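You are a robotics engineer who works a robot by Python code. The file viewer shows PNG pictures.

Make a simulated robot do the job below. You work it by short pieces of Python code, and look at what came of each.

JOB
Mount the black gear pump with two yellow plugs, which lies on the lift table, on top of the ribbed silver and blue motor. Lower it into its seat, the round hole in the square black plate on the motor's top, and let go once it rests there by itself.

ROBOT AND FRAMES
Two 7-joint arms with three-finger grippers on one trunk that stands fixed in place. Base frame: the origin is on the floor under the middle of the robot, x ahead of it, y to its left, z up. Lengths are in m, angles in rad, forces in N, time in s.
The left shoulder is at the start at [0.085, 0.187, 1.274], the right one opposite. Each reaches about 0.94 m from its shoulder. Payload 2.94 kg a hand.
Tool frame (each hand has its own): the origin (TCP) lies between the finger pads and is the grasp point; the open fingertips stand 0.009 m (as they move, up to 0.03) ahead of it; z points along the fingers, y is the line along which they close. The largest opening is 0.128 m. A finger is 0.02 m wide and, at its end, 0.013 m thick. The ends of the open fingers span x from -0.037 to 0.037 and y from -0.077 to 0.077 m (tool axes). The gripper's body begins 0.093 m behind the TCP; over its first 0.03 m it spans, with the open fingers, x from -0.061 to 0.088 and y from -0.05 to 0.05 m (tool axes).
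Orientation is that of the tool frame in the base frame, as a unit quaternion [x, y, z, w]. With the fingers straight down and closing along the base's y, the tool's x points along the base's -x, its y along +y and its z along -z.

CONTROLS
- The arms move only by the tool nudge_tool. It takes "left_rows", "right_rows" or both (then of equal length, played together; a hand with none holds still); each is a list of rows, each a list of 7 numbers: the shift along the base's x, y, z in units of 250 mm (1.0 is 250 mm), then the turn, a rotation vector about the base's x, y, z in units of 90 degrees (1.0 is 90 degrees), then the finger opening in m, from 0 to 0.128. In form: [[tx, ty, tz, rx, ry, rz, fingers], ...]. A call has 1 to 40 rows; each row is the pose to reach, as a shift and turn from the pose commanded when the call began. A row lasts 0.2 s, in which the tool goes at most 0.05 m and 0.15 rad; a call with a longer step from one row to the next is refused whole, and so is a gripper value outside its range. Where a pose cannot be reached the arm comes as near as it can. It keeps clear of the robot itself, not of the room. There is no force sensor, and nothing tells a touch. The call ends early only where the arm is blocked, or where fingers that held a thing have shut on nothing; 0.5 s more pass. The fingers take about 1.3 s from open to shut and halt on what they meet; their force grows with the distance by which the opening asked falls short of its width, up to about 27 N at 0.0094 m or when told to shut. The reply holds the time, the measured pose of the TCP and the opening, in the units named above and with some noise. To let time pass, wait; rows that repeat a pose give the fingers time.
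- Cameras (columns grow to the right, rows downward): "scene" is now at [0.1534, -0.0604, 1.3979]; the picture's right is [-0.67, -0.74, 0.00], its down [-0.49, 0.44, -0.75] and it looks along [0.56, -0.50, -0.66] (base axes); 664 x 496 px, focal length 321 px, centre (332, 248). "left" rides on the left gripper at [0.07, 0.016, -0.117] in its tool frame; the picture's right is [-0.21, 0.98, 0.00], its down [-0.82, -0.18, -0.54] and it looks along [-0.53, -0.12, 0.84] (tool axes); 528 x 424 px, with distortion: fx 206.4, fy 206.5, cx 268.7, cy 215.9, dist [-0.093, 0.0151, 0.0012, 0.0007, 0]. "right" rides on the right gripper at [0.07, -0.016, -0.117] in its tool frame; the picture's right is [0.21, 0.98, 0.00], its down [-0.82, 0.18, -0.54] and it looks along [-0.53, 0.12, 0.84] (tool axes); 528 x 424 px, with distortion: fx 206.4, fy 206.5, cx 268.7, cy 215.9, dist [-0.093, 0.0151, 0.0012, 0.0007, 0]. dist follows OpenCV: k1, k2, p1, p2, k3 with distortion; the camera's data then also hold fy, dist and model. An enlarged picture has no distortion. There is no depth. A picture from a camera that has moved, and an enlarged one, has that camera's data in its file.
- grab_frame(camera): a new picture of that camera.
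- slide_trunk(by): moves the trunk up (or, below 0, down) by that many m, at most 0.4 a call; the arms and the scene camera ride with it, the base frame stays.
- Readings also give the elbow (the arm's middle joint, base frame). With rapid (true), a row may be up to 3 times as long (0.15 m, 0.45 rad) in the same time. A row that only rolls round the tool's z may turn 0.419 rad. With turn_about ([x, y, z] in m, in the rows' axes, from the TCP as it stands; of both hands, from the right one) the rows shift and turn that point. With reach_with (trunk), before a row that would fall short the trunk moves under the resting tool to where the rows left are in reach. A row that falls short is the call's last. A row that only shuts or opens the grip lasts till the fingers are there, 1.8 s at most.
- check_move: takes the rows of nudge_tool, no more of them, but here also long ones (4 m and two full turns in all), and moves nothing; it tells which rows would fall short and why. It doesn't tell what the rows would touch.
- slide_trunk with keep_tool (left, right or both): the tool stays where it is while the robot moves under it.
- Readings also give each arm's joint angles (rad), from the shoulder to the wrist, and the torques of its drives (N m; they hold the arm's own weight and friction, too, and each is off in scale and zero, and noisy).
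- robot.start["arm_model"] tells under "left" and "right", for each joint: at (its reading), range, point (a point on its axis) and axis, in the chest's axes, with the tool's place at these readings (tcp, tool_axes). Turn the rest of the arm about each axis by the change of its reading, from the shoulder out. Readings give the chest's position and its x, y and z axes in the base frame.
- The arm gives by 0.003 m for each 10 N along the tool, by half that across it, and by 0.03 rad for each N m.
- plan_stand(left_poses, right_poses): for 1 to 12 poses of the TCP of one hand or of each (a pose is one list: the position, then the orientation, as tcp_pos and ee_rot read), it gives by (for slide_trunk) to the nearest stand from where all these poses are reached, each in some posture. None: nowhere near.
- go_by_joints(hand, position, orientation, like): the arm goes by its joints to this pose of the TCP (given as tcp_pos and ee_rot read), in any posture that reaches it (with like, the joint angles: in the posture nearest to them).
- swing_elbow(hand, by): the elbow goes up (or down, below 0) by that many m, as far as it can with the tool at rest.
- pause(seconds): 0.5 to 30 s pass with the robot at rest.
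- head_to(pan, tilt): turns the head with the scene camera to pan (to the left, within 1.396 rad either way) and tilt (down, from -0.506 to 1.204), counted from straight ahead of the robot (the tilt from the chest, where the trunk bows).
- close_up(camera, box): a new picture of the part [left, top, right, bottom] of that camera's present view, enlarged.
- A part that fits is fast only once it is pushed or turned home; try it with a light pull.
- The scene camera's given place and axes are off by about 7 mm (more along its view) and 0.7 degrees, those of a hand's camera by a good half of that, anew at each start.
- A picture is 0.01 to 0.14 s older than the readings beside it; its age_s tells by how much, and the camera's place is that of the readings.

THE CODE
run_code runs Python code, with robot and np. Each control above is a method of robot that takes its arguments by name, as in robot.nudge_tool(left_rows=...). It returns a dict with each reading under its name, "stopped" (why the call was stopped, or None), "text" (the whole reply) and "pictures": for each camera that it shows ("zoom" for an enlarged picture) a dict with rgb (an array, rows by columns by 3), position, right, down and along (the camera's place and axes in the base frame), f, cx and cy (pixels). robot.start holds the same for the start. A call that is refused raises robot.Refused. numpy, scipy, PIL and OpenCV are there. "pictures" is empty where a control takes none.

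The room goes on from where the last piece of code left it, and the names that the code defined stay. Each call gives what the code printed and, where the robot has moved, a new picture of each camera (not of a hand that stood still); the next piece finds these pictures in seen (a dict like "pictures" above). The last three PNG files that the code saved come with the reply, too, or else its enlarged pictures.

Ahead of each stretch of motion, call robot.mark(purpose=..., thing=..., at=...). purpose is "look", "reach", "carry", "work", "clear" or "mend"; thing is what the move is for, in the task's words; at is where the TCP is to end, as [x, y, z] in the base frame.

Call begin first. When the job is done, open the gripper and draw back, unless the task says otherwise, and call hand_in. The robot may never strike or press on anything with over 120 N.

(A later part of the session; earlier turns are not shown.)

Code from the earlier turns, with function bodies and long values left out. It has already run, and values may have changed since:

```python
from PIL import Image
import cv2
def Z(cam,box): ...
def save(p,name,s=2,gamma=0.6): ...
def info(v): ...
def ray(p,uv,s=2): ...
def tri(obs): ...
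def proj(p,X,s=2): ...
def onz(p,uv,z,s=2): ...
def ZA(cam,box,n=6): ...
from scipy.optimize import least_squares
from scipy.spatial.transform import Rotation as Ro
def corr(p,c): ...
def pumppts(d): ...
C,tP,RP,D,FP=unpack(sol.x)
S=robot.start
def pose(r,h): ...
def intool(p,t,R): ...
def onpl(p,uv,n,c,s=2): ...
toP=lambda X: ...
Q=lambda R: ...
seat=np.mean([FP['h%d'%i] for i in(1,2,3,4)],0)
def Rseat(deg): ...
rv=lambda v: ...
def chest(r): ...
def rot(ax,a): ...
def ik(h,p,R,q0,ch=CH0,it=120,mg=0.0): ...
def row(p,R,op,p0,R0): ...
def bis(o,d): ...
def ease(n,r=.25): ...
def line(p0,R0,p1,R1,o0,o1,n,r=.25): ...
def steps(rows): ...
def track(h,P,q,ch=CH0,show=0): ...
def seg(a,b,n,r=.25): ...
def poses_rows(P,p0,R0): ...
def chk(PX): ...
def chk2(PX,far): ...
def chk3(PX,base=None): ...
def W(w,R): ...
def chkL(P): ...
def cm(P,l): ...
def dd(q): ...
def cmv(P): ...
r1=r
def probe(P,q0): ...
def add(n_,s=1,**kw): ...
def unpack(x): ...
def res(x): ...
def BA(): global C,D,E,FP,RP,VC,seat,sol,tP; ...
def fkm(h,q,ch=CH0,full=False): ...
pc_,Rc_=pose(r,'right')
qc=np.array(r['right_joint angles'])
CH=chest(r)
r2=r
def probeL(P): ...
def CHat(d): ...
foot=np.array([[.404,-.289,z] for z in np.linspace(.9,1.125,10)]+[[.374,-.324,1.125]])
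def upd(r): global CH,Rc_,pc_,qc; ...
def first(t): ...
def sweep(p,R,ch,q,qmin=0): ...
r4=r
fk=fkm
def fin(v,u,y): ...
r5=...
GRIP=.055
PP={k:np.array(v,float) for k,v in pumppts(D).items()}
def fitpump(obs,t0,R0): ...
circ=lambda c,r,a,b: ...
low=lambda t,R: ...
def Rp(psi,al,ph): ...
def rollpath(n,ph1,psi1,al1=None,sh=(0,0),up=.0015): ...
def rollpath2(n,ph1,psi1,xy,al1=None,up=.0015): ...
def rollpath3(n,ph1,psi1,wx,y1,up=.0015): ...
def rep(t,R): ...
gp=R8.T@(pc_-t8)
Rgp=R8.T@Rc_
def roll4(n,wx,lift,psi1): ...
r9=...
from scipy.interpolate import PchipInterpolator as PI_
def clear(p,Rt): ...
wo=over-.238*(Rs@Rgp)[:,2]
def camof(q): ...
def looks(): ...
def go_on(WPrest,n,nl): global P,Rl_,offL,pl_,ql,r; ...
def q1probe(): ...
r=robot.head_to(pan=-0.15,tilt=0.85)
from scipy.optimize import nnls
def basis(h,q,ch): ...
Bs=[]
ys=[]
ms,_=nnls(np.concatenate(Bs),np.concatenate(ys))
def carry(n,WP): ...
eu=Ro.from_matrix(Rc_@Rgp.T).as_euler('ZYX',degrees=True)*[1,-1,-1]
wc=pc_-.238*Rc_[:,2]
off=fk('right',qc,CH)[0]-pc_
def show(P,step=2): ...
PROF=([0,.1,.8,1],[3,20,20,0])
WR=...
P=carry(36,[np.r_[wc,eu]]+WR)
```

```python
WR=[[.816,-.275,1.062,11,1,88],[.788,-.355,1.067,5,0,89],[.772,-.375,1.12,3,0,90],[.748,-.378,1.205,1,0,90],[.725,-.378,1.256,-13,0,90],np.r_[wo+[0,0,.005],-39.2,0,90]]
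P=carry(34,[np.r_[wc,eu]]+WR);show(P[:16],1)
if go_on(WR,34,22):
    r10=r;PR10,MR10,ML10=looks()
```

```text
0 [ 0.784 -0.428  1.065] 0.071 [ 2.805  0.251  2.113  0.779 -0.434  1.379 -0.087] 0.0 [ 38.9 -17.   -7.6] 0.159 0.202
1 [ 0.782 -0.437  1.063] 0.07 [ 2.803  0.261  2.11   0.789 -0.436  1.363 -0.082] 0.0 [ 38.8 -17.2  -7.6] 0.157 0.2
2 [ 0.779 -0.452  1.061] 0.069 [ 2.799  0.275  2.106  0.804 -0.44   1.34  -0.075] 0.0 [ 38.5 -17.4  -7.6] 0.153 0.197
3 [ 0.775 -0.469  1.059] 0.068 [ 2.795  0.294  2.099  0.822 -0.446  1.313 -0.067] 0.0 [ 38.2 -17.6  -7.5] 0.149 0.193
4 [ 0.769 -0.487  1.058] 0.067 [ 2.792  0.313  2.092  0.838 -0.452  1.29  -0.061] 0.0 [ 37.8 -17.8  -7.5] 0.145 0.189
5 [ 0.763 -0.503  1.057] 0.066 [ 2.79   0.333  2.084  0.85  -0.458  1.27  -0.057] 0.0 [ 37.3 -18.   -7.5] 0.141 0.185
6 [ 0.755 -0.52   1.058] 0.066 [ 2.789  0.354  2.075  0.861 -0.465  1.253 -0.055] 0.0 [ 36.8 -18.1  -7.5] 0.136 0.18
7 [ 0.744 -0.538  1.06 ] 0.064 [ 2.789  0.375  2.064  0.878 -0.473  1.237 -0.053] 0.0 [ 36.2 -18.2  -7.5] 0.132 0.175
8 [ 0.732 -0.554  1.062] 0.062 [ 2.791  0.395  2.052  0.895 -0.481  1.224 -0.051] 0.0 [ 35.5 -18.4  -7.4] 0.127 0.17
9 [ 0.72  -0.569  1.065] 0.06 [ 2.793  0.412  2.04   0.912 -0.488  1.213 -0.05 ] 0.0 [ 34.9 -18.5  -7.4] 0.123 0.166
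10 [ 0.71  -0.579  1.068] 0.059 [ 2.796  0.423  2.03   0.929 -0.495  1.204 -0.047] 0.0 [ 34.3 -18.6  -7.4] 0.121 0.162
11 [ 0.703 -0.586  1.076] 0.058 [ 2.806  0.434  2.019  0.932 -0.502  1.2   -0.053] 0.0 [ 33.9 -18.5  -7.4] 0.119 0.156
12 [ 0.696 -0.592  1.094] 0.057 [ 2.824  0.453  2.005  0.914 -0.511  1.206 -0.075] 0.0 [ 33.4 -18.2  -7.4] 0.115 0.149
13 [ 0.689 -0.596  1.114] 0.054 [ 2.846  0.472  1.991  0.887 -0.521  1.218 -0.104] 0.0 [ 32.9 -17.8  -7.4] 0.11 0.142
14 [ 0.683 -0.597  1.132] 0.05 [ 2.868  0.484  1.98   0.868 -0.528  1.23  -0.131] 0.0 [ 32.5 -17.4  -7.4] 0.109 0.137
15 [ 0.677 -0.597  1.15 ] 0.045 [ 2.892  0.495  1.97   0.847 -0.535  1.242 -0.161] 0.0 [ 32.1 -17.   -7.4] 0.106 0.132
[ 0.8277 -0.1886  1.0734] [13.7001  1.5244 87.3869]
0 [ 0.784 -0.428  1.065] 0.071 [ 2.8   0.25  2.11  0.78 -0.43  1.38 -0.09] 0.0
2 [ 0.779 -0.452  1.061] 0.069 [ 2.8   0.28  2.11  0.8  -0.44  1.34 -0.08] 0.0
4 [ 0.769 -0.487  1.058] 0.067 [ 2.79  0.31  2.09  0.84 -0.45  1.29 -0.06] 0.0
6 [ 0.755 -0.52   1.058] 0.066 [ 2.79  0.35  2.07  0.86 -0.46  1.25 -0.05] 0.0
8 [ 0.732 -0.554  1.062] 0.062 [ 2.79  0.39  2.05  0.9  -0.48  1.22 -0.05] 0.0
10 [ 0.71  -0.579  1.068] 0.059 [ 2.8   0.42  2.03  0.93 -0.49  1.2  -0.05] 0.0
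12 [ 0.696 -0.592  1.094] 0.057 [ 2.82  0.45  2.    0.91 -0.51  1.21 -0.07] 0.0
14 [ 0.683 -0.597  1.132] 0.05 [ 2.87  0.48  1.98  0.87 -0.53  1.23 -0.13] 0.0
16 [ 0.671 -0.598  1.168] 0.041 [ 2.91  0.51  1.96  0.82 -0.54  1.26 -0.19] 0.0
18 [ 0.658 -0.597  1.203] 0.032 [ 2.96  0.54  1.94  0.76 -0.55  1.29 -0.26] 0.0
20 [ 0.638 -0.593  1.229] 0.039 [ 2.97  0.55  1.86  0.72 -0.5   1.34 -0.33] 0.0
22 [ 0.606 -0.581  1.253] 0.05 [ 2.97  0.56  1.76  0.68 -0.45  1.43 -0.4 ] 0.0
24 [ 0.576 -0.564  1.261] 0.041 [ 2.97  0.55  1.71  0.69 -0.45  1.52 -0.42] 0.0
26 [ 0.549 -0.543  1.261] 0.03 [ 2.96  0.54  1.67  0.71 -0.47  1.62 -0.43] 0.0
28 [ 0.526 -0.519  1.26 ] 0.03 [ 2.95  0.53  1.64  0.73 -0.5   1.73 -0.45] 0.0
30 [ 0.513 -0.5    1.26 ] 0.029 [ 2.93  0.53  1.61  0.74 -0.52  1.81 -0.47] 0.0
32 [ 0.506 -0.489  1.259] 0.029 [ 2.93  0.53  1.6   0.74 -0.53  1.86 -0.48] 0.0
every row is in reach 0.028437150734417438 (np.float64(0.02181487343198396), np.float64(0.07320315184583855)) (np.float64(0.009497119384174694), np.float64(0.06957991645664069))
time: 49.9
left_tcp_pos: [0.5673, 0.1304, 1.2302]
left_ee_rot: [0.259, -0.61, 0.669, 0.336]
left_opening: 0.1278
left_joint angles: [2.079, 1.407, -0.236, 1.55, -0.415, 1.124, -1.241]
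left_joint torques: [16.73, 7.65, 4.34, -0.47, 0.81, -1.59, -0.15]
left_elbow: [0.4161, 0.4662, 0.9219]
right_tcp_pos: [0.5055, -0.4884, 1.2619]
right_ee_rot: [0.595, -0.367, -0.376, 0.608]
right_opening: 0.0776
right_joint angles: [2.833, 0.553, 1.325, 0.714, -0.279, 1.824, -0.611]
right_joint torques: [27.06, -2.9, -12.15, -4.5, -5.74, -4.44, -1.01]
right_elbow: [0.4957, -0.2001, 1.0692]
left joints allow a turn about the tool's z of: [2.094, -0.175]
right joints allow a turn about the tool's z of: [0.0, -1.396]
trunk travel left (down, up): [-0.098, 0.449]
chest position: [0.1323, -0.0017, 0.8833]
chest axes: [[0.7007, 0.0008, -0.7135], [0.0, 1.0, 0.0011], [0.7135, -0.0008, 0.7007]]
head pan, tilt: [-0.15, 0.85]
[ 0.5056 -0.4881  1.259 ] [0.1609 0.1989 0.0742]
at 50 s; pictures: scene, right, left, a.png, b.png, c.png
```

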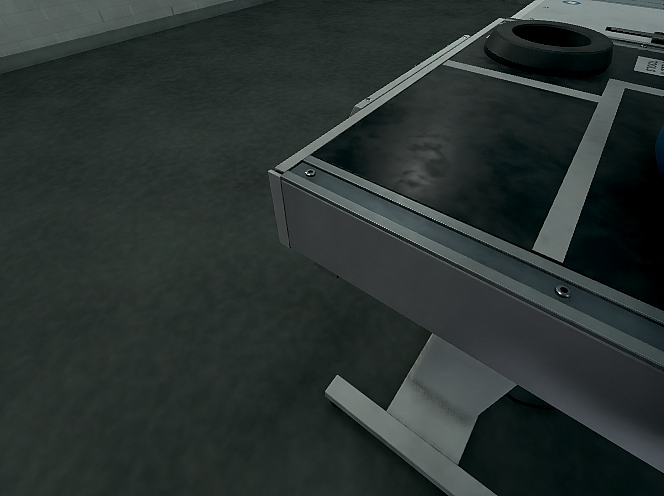

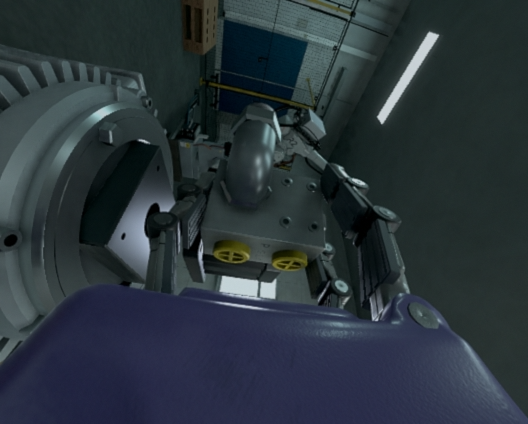

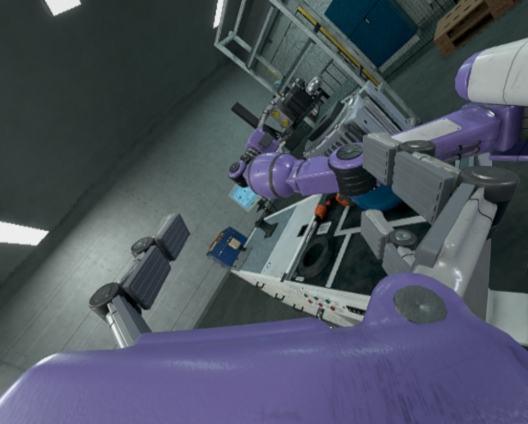

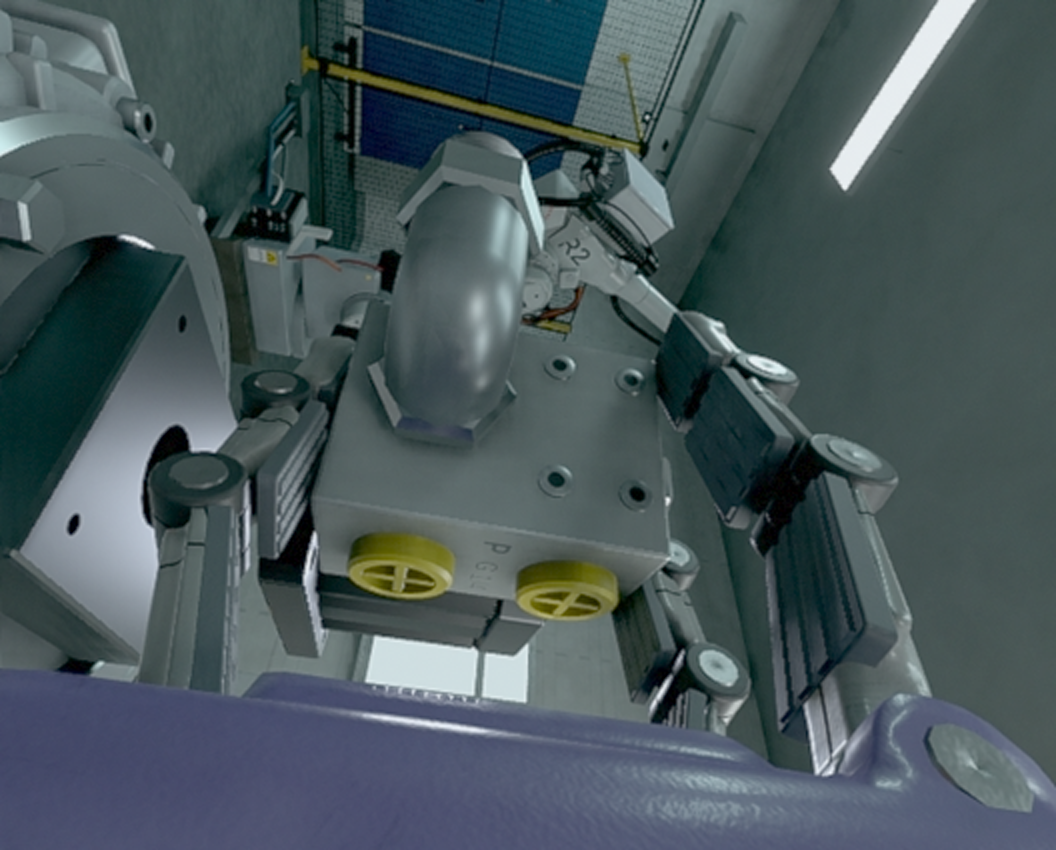

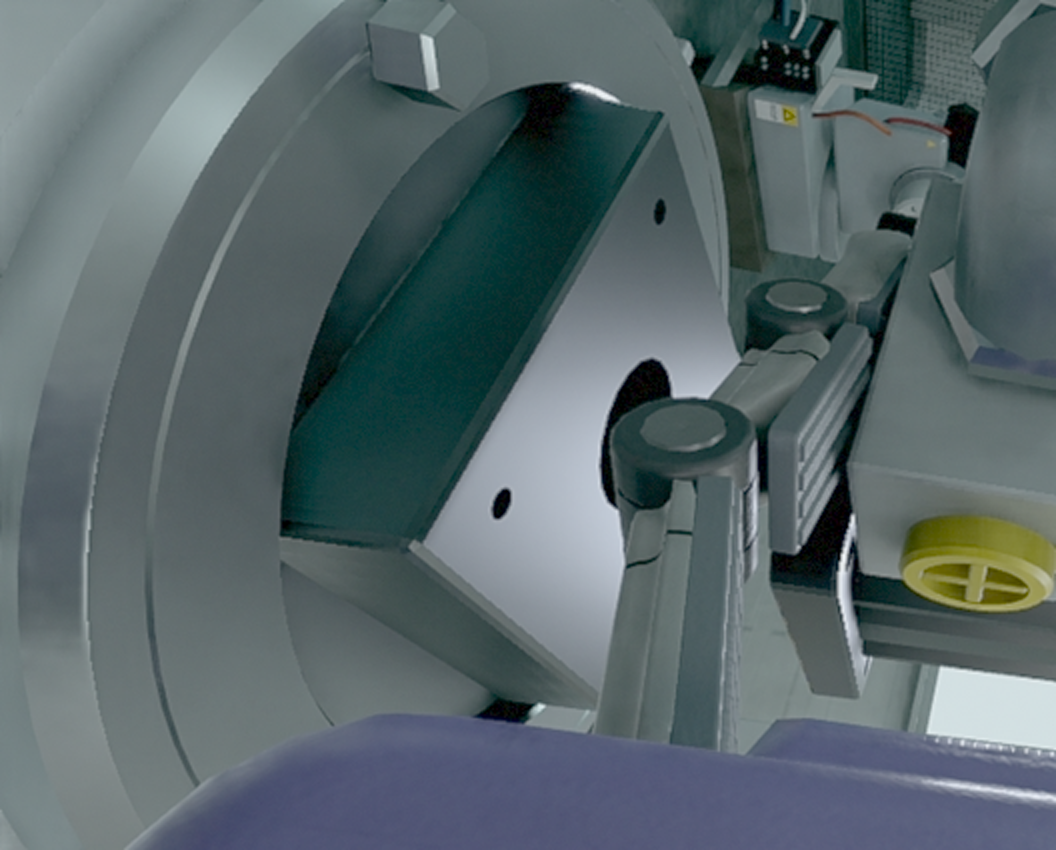

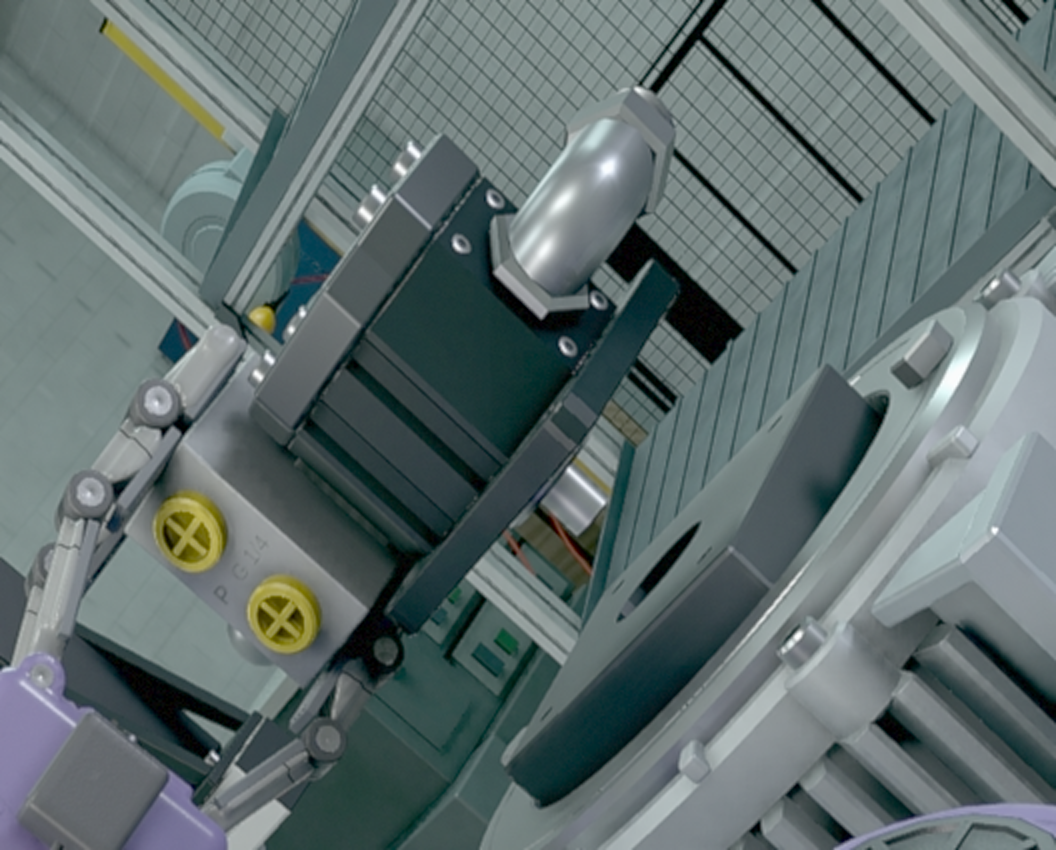

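```python
hs=np.array([FP['h%d'%i] for i in(1,2,3,4)]);dX=hs[2]-hs[1]+hs[3]-hs[0];dZ=hs[1]-hs[0]+hs[2]-hs[3]
yaw=np.degrees(np.arctan2(dX[1],dX[0])+np.arctan2(dZ[1],dZ[0])-np.pi/2)/2;Rs=Rseat(yaw);print(yaw,np.linalg.norm(dX)/4,np.linalg.norm(dZ)/4)
h=D['h'];SP={k:seat+Rs@v for k,v in dict(h1=(-h,0,-h),h2=(-h,0,h),h3=(h,0,h),h4=(h,0,-h),k3=(.051,0,.051),k4=(.051,0,-.051),k2=(-.051,0,.051),k1=(-.051,0,-.051)).items()}
for k in('bolt1','scr','scr2'):SP[k]=FP[k]
PP['sc0b']=PP['sc0']*[1,1,-1];PP['sc1b']=PP['sc1']*[1,1,-1]
SC10=ZA('right',[0,205,90,278],2);save(SC10,'a.png',gamma=.5)
u=proj(seen['left'],seat+[0,0,.025],1)[0];BOXL=[int(u[0]-44),int(u[1]-35),int(u[0]+44),int(u[1]+35)]
def joint(obs,t0,R0):
    # obs: list of (camkey, picture, pump points, seat points, hole rim pixels)
    def f(x):
        R=Ro.from_rotvec(x[3:6]).as_matrix()@R0;e={'left':x[6:12],'right':x[12:18]}
        r=list(x[6:12]/[.002,.002,.002,.004,.004,.004])+list(x[12:18]/[.004,.004,.004,.025,.025,.025])
        for c,p,pp,sp,rim in obs:
            v=corr(p,C[c]+e[c])
            for k,uv in pp.items(): r+=list((proj(v,x[:3]+R@PP[k])[0]-uv)/1.2)
            for k,uv in sp.items(): r+=list((proj(v,SP[k])[0]-uv)/1.2)
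            for uv in rim: r.append((np.linalg.norm(onz(v,uv,seat[2])-seat)-.0183)/.0004)
        return np.array(r)
    s_=least_squares(f,np.r_[t0,np.zeros(15)],x_scale=.01,loss='soft_l1');x=s_.x
    t,R=x[:3],Ro.from_rotvec(x[3:6]).as_matrix()@R0
    print('rms',np.sqrt(np.mean(s_.fun**2)).round(2),'rel mm',(Rs.T@(t-seat)*1e3).round(2),'deg',np.degrees(Ro.from_matrix(Rs.T@R).as_rotvec()).round(2),'sd',np.sqrt(np.diag(np.linalg.inv(s_.jac.T@s_.jac)))[:6]);print('  cams',x[6:])
    return t,R,x[6:12],x[12:18]
inhand=dict(b_fo=(311,498),b_ro=(670,553),b_fob=(369,299),b_rob=(657,361),b_fi=(322,574),plugA=(399,577),plugB=(567,603),s1=(559,366),s2=(631,379),s3=(555,481),s4=(636,494))
oRR=[('right',PR10,inhand,dict(h3=(73,523),h4=(182,323)),[]),('right',MR10,{},dict(h3=(501,503),h4=(659,211),k3=(424,541),k4=(666,116)),[(652,359),(601,462),(609,500),(620,392),(671,390)])]
oLL=[('left',ML10,dict(plugA=(281,617),plugB=(186,535),sc0=(567,346),sc1=(460,244),sc0b=(597,300),sc1b=(494,200),b_ri=(180,447),b_fi=(368,608),b_ro=(122,532),b_fo=(303,686),c_r1=(251,413),c_f1=(288,447),c_r2=(324,291),c_f2=(366,327),c_r3=(394,195),c_f3=(437,232),c_r4=(442,134),shaft=(595,516)),dict(h1=(776,423),h2=(706,556),h3=(546,715),h4=(616,587),k2=(730,547),k1=(828,364)),[(700,523),(616,622)])]
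R0_=Rc_@Rgp.T;t0_=pc_-R0_@gp;print('by readings',Rs.T@(t0_-seat),np.degrees(Ro.from_matrix(Rs.T@R0_).as_rotvec()))
for o in (oRR,oLL,oRR+oLL): tJ,RJ,eL,eR=joint(o,t0_,R0_)
def overlay(p,c,e,t,R,name,gamma=.55):
    save(p,name,gamma=gamma);im=np.array(Image.open(name));v=corr(p,C[c]+e)
    def poly(X,col):
        cv2.polylines(im,[np.round(proj(v,np.array(X))*8).astype(np.int32)],True,col,1,cv2.LINE_AA,3)
    cc=lambda y,r_:[[r_*np.cos(a),y,r_*np.sin(a)] for a in np.linspace(0,6.283,40)]
    sq=lambda y,a,r_:[[sx*(a-r_)+r_*np.cos(b+k*np.pi/2),y,sz*(a-r_)+r_*np.sin(b+k*np.pi/2)] for k,(sx,sz) in enumerate(((1,1),(-1,1),(-1,-1),(1,-1))) for b in np.linspace(0,np.pi/2,5)]
    for X in (cc(.0215,.0073),cc(.003,.018),sq(0,.0453,.007),sq(-.0115,.0453,.007)): poly(t+np.array(X)@R.T,(255,0,0))
    for X in (cc(0,.0183),sq(0,.051,.0001)): poly(seat+np.array(X)@Rs.T,(0,255,0))
    Image.fromarray(im).save(name)
overlay(MR10,'right',eR,tJ,RJ,'b.png');overlay(ML10,'left',eL,tJ,RJ,'c.png')
```

```text
-39.02352366027147 0.03703750477679122 0.037046287992655746
by readings [-0.0001 -0.0533 -0.0004] [-0.0006  0.1023  0.2558]
rms 1.09 rel mm [ -1.87 -47.7   -0.43] deg [-0.79 -0.92 -0.15] sd [0.0018 0.0009 0.0011 0.0076 0.0115 0.014 ]
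  cams [ 0.      0.     -0.      0.     -0.     -0.     -0.0042  0.006  -0.0008  0.0128  0.0031  0.0209]
rms 2.96 rel mm [  2.63 -47.89  -2.5 ] deg [-0.21  0.12 -0.53] sd [0.0004 0.003  0.0004 0.0072 0.004  0.0069]
  cams [-0.0001  0.0001  0.0048 -0.0029  0.004  -0.0001 -0.     -0.     -0.      0.      0.      0.    ]
rms 2.46 rel mm [  0.43 -48.26   0.98] deg [-0.1   0.   -0.48] sd [0.0002 0.0006 0.0003 0.0037 0.0032 0.0053]
  cams [-0.0003  0.0006  0.0016 -0.0042  0.003   0.0002 -0.0014  0.0029 -0.0022  0.0002 -0.0044  0.011 ]
at 50 s; pictures: a.png, b.png, c.png
```

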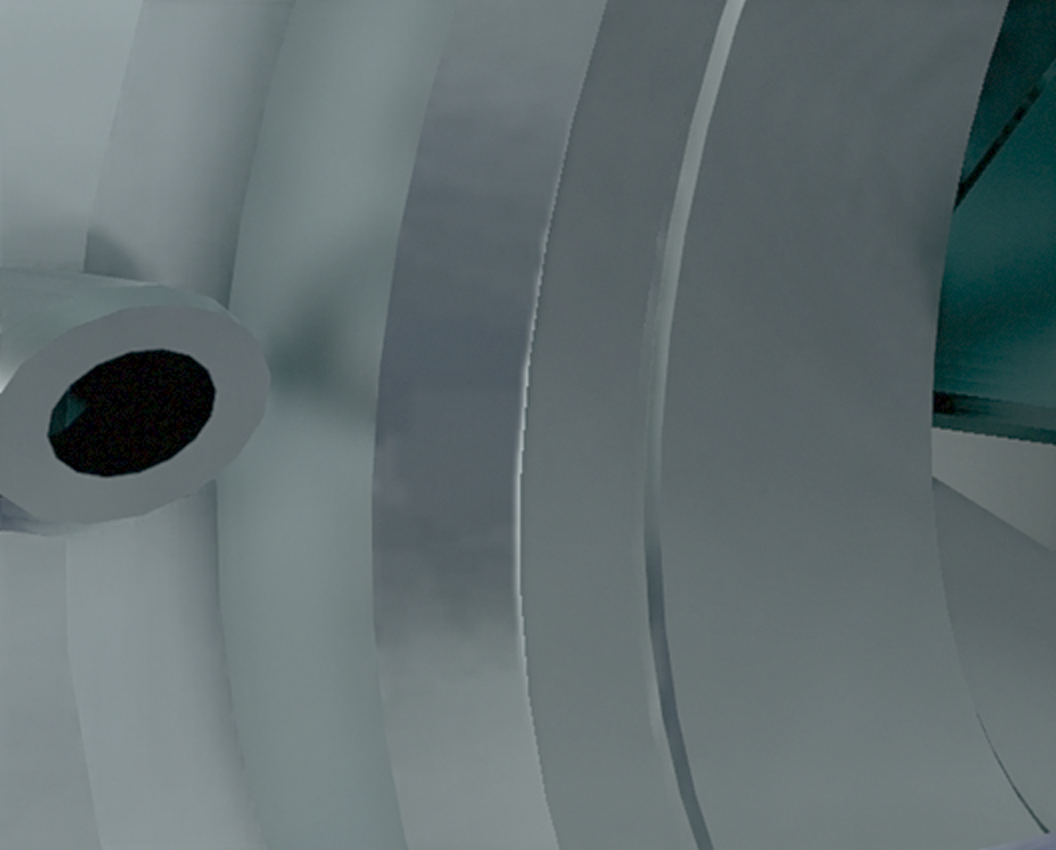

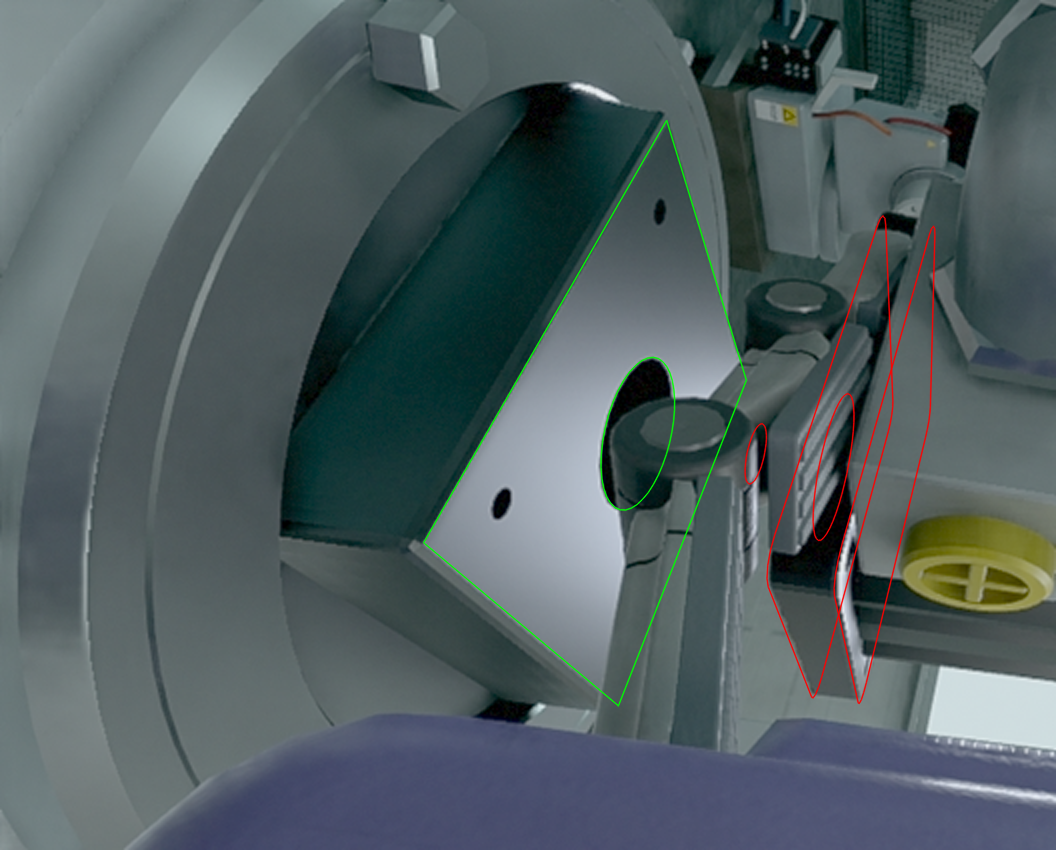

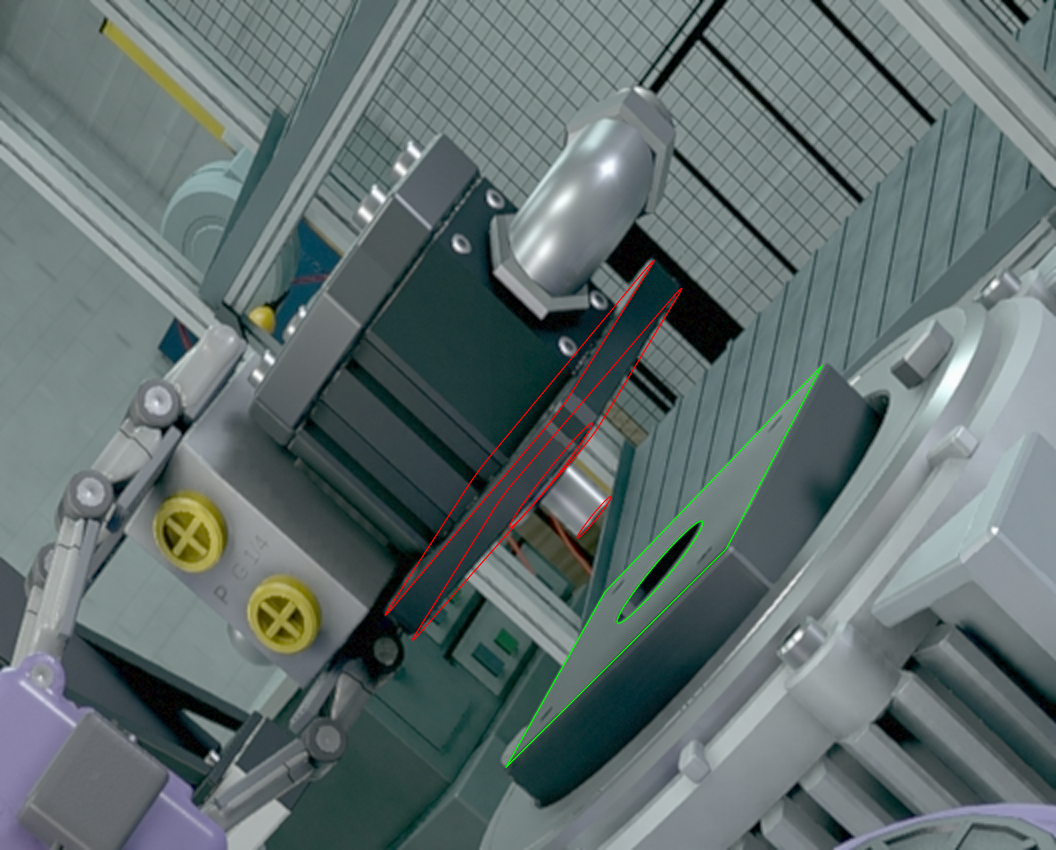

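```python
def movepump(t,R,t2,R2,n,op=None):
    # rigid move of the hand that takes the pump from (t,R) to (t2,R2)
    dR=R2@R.T;d=(t2+R2@gp)-(t+R@gp)
    return seg((pc_,Rc_,GRIP),(pc_+d,dR@Rc_,GRIP),n,.3)
tE=seat+Rs@[.0005,-.0482,.0003]
PX=movepump(tE,RJ,seat+[0,0,.0085],Rs,9);t=cmv(PX);print(t,PX[-1][0]-pc_)
if t.startswith('every'):
    robot.mark(purpose='carry',thing='black gear pump',at=[float(x) for x in PX[-1][0]-[0,0,.0085]])
    r=robot.nudge_tool(right_rows=poses_rows(PX,pc_,Rc_));print(r['text']);upd(r);r11=r
    print(PX[-1][0],np.degrees(Ro.from_matrix(Rc_@PX[-1][1].T).as_rotvec()))
    PR11=ZA('right',[110,70,440,340],2);save(PR11,'a.png',gamma=.6)
    MR11=ZA('right',[90,155,265,296],3);save(MR11,'b.png',gamma=.5)
    ML11=ZA('left',BOXL,3);save(ML11,'c.png',gamma=.55)
```

```text
every row is in reach [-0.0003 -0.0003 -0.0403]
time: 52.1
left_tcp_pos: [0.5673, 0.1304, 1.2302]
left_ee_rot: [0.259, -0.611, 0.668, 0.336]
left_opening: 0.1278
left_joint angles: [2.08, 1.408, -0.237, 1.548, -0.414, 1.124, -1.241]
left_joint torques: [15.66, 7.77, 5.79, -1.25, 0.69, -1.68, -0.12]
left_elbow: [0.4161, 0.4662, 0.9219]
right_tcp_pos: [0.5066, -0.4888, 1.2221]
right_ee_rot: [0.595, -0.367, -0.376, 0.608]
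right_opening: 0.0776
right_joint angles: [2.822, 0.464, 1.473, 0.894, -0.354, 1.772, -0.483]
right_joint torques: [27.49, -1.36, -14.16, -6.04, -6.34, -3.61, -1.03]
right_elbow: [0.5019, -0.171, 1.0586]
right joints allow a turn about the tool's z of: [0.175, -0.698]
trunk travel left (down, up): [-0.098, 0.449]
chest position: [0.1325, -0.0017, 0.8828]
chest axes: [[0.7004, 0.0008, -0.7137], [0.0, 1.0, 0.0011], [0.7137, -0.0008, 0.7004]]
head pan, tilt: [-0.15, 0.85]
[ 0.5052 -0.4887  1.2216] [-0.3839 -0.3094 -0.0033]
at 52 s; pictures: scene, right, a.png, b.png, c.png
```

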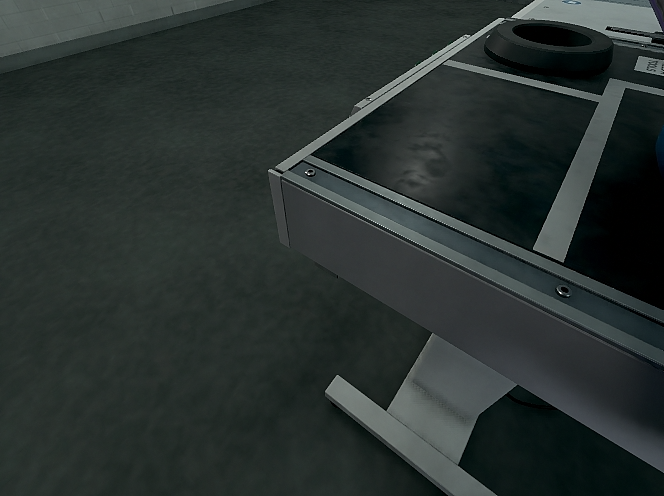

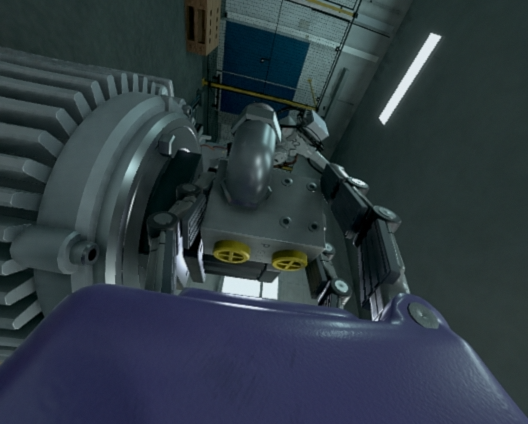

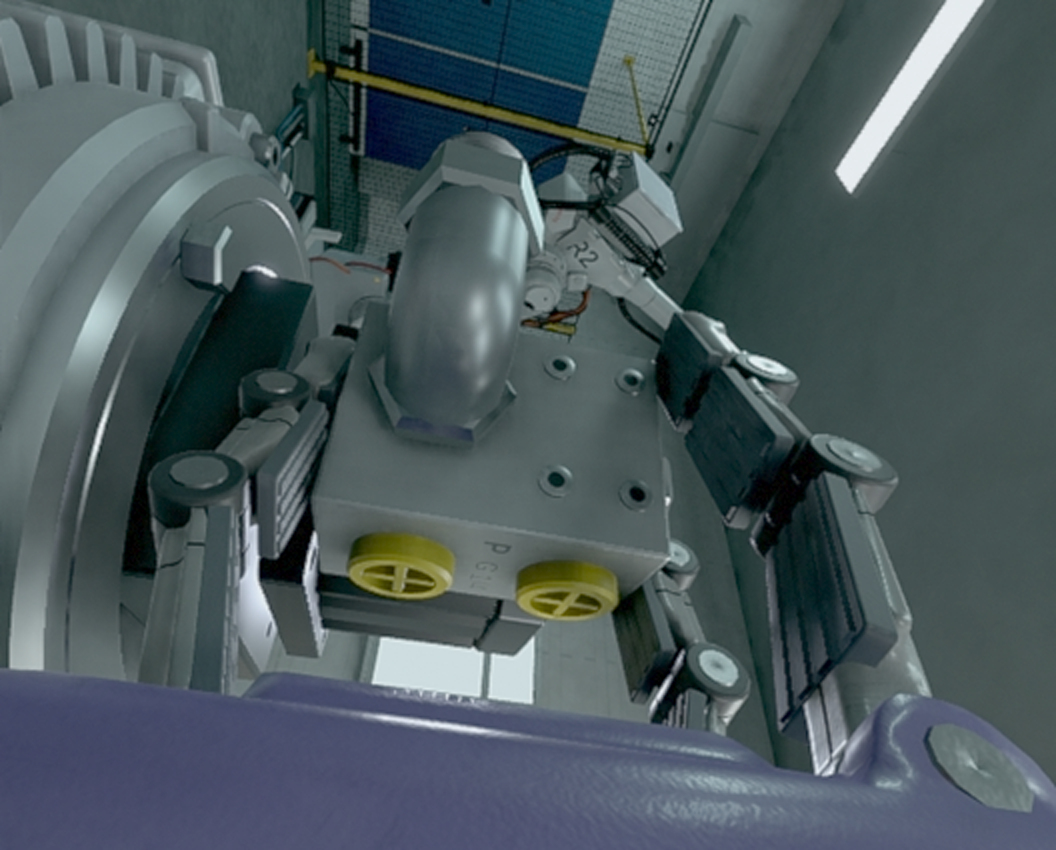

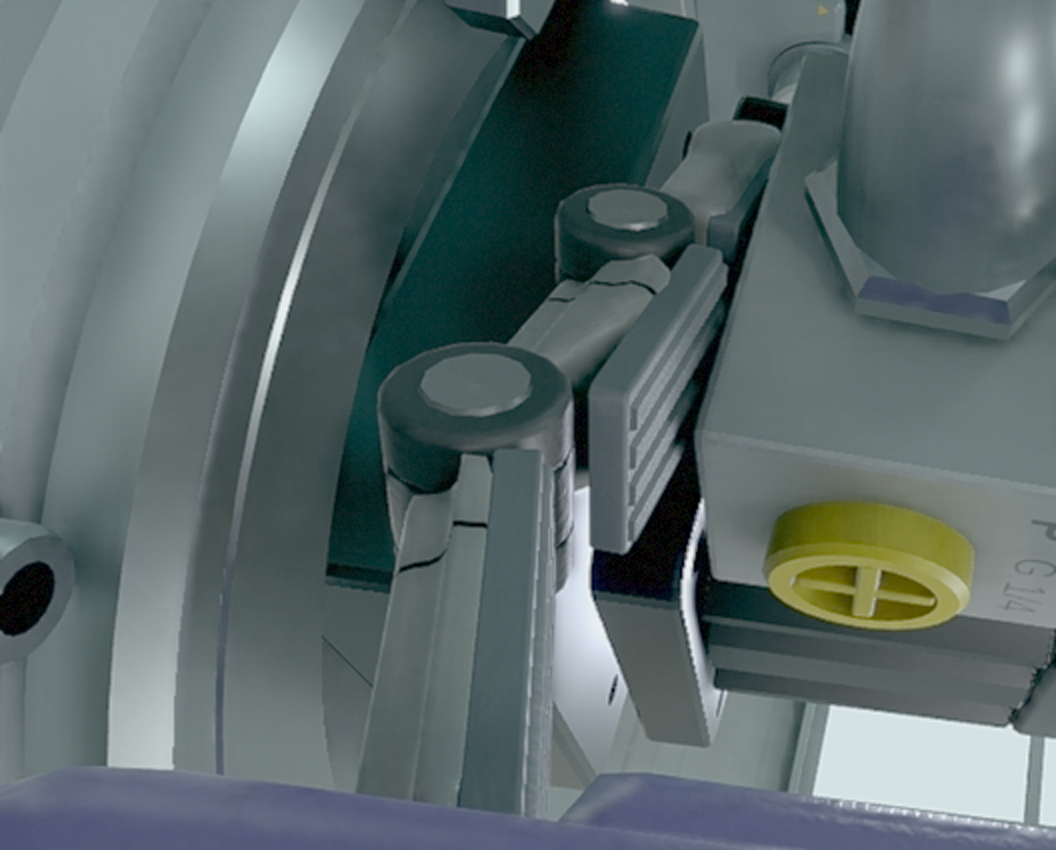

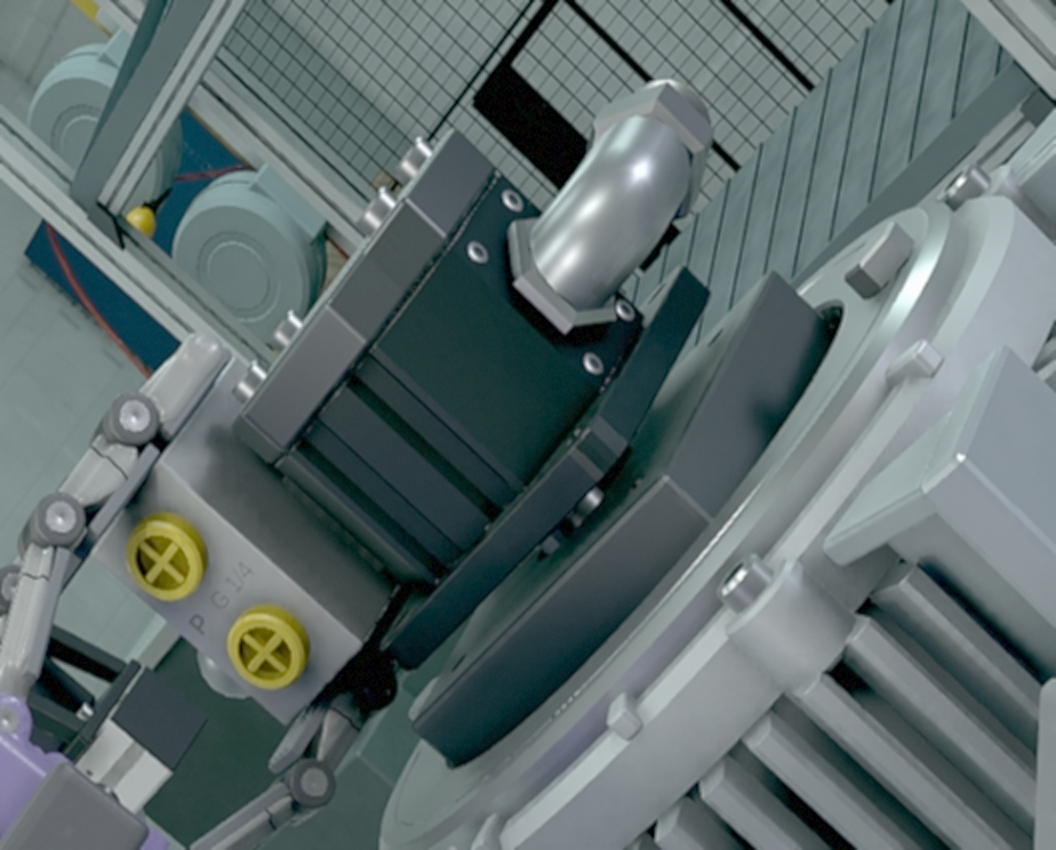

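```python
sq=lambda y,a,r_:np.array([[sx*(a-r_)+r_*np.cos(b+k*np.pi/2),y,sz*(a-r_)+r_*np.sin(b+k*np.pi/2)] for k,(sx,sz) in enumerate(((1,1),(-1,1),(-1,-1),(1,-1))) for b in np.linspace(0,np.pi/2,9)])
def lateral(v,plate,flange,holes={}):
    o=np.array(v['position']);d0=(seat-o)[:2];dist=np.linalg.norm(d0);d0/=dist;n=np.array([-d0[1],d0[0]])
    az=lambda d:np.arctan2(d[...,:2]@n,d[...,:2]@d0)
    mp=az(seat+sq(0,.053,.002)@Rs.T-o);mf=az(seat+sq(0,.0453,.007)@Rs.T-o)
    e=lambda us,m:[(az(ray(v,u)[1])-(m.max() if az(ray(v,u)[1])>0 else m.min()))*dist*1e3 for u in us]
    ep=e(plate,mp)+[(az(ray(v,u)[1])-az(SP[k]-o))*dist*1e3 for k,u in holes.items()];ef=e(flange,mf)
    print(n,np.round(ep,2),np.round(ef,2));return n,np.mean(ef)-np.mean(ep)
print('before')
n1,a1=lateral(corr(MR10,C['right']+eR),[(645,109)],[(897,212),(833,694)],dict(h4=(659,211),h3=(501,503)))
n2,a2=lateral(corr(ML10,C['left']+eL),[(846,381),(520,787)],[(665,271),(400,625)]);print(np.linalg.solve([n1,n2],[a1,a2]))
print('now')
n1,a1=lateral(corr(MR11,C['right']+eR),[(680,16)],[(760,97),(678,743)],dict(h2=(613,689)))
n2,a2=lateral(corr(ML11,C['left']+eL),[(800,294),(430,747)],[(697,279),(391,658)]);lat=np.linalg.solve([n1,n2],[a1,a2]);print(lat)
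oRR=[('right',PR11,inhand,{},[]),('right',MR11,{},dict(h2=(613,689),h4=(689,143),scr=(22,599)),[])]
oLL=[('left',ML11,dict(plugA=(265,651),plugB=(164,561),sc0=(592,364),sc1=(477,252),sc0b=(624,311),sc1b=(512,201),b_ri=(159,465),b_fi=(363,645),b_ro=(93,556),b_fo=(288,728),c_r1=(235,430),c_f1=(278,468),c_r2=(323,302),c_f2=(366,342),c_r3=(404,199),c_f3=(449,238),c_r4=(454,129)),dict(h1=(716,337),h2=(638,484),h3=(458,662),k2=(665,477)),[])]
tJ2,RJ2,eL2,eR2=joint(oRR+oLL,seat+[0,0,.009],RJ);print(tJ2-seat)
overlay(MR11,'right',eR2,tJ2,RJ2,'b.png');overlay(ML11,'left',eL2,tJ2,RJ2,'c.png')
```

```text
before
[-0.2018 -0.9794] [-0.65 -0.05 -0.29] [1.05 0.52]
[ 0.9935 -0.1143] [ 0.54 -0.31] [0.65 0.11]
[ 0.1333 -1.1603]
now
[-0.1953 -0.9807] [-2.47 -1.63] [-0.15 -1.26]
[ 0.9935 -0.1143] [0.39 0.02] [2.19 2.  ]
[ 1.7056 -1.7125]
rms 2.71 rel mm [ 1.64 -7.9   1.26] deg [0.75 0.4  0.05] sd [0.0002 0.0005 0.0002 0.0037 0.003  0.0051]
  cams [ 0.0005  0.0015  0.003  -0.0023  0.0022  0.0002 -0.0034 -0.0014 -0.002  -0.005  -0.002  -0.0053]
[ 0.0021 -0.0001  0.0079]
at 52 s; pictures: b.png, c.png
```

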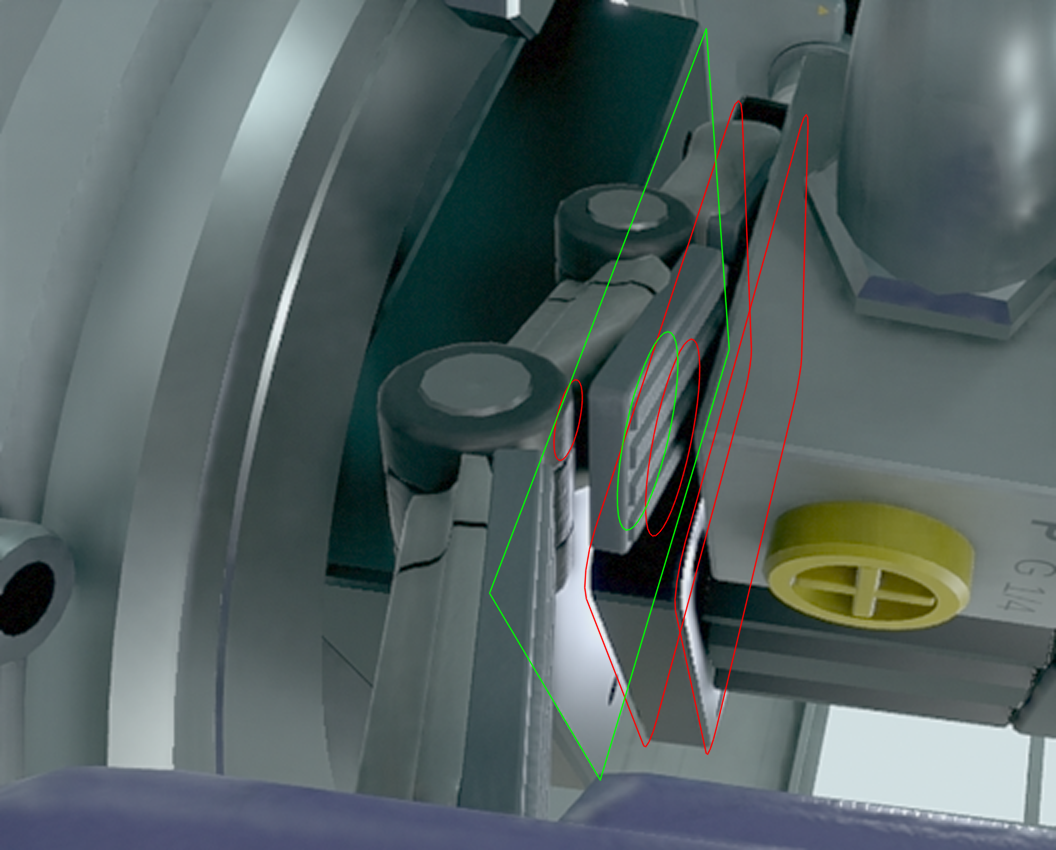

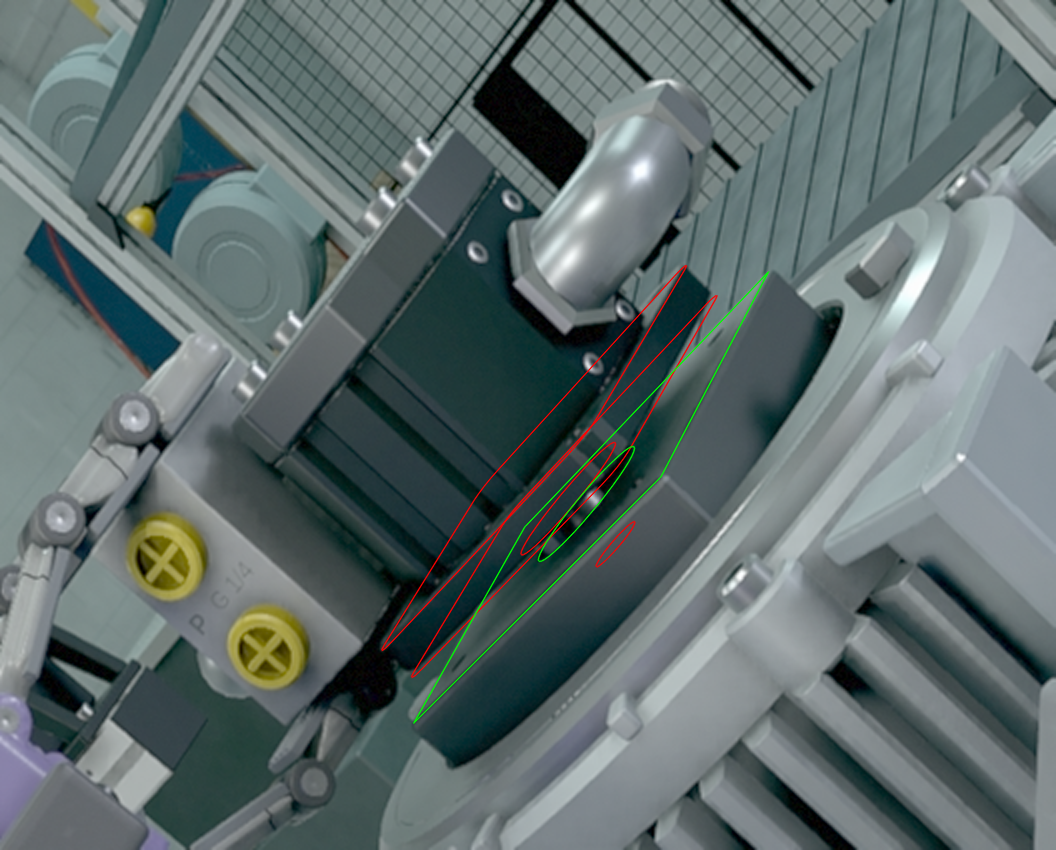

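```python
dxy=np.array([-.0019,.0014])
PX=[(pc_+np.r_[dxy*a,-z*1e-3],Rc_,GRIP) for a,z in zip((.4,.8,1,1,1,1,1,1),(.6,1.5,2.7,4.3,6.2,8.1,9.6,10.5))]
print(cmv(PX))
r=robot.nudge_tool(right_rows=poses_rows(PX,pc_,Rc_));print(r['text']);upd(r);r12=r
print(PX[-1][0])
PR12=ZA('right',[110,70,440,340],2);save(PR12,'a.png',gamma=.6)
MR12=ZA('right',[90,155,265,296],3);save(MR12,'b.png',gamma=.5)
ML12=ZA('left',BOXL,3);save(ML12,'c.png',gamma=.55)
print(np.array(r['right_joint torques'])-basis('right',qc,CH)@ms,basis('right',qc,CH)[:,-1]*ms[-1])
```

```text
every row is in reach
time: 53.8
left_tcp_pos: [0.567, 0.1309, 1.2302]
left_ee_rot: [0.259, -0.61, 0.669, 0.336]
left_opening: 0.1278
left_joint angles: [2.084, 1.408, -0.239, 1.548, -0.415, 1.124, -1.241]
left_joint torques: [15.71, 7.29, 5.01, -1.54, 0.66, -1.69, -0.02]
left_elbow: [0.4161, 0.4662, 0.9219]
right_tcp_pos: [0.5039, -0.4858, 1.2155]
right_ee_rot: [0.59, -0.354, -0.384, 0.615]
right_opening: 0.0776
right_joint angles: [2.796, 0.428, 1.463, 0.967, -0.351, 1.717, -0.489]
right_joint torques: [25.02, 0.59, -10.33, -1.7, -2.92, -0.57, -0.48]
right_elbow: [0.5081, -0.1601, 1.0513]
right joints allow a turn about the tool's z of: [0.0, -0.873]
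trunk travel left (down, up): [-0.098, 0.449]
chest position: [0.1317, 0.0, 0.8844]
chest axes: [[0.7004, 0.0004, -0.7138], [0.0, 1.0, 0.0006], [0.7138, -0.0004, 0.7004]]
head pan, tilt: [-0.15, 0.85]
[ 0.5047 -0.4874  1.2116]
[-2.6971  2.3999  4.2832  3.4544  3.5844  2.9044  0.5139] [ 4.4599 -1.8541 -5.8838 -2.9289 -4.8259 -2.6116 -0.9933]
at 54 s; pictures: scene, right, a.png, b.png, c.png
```

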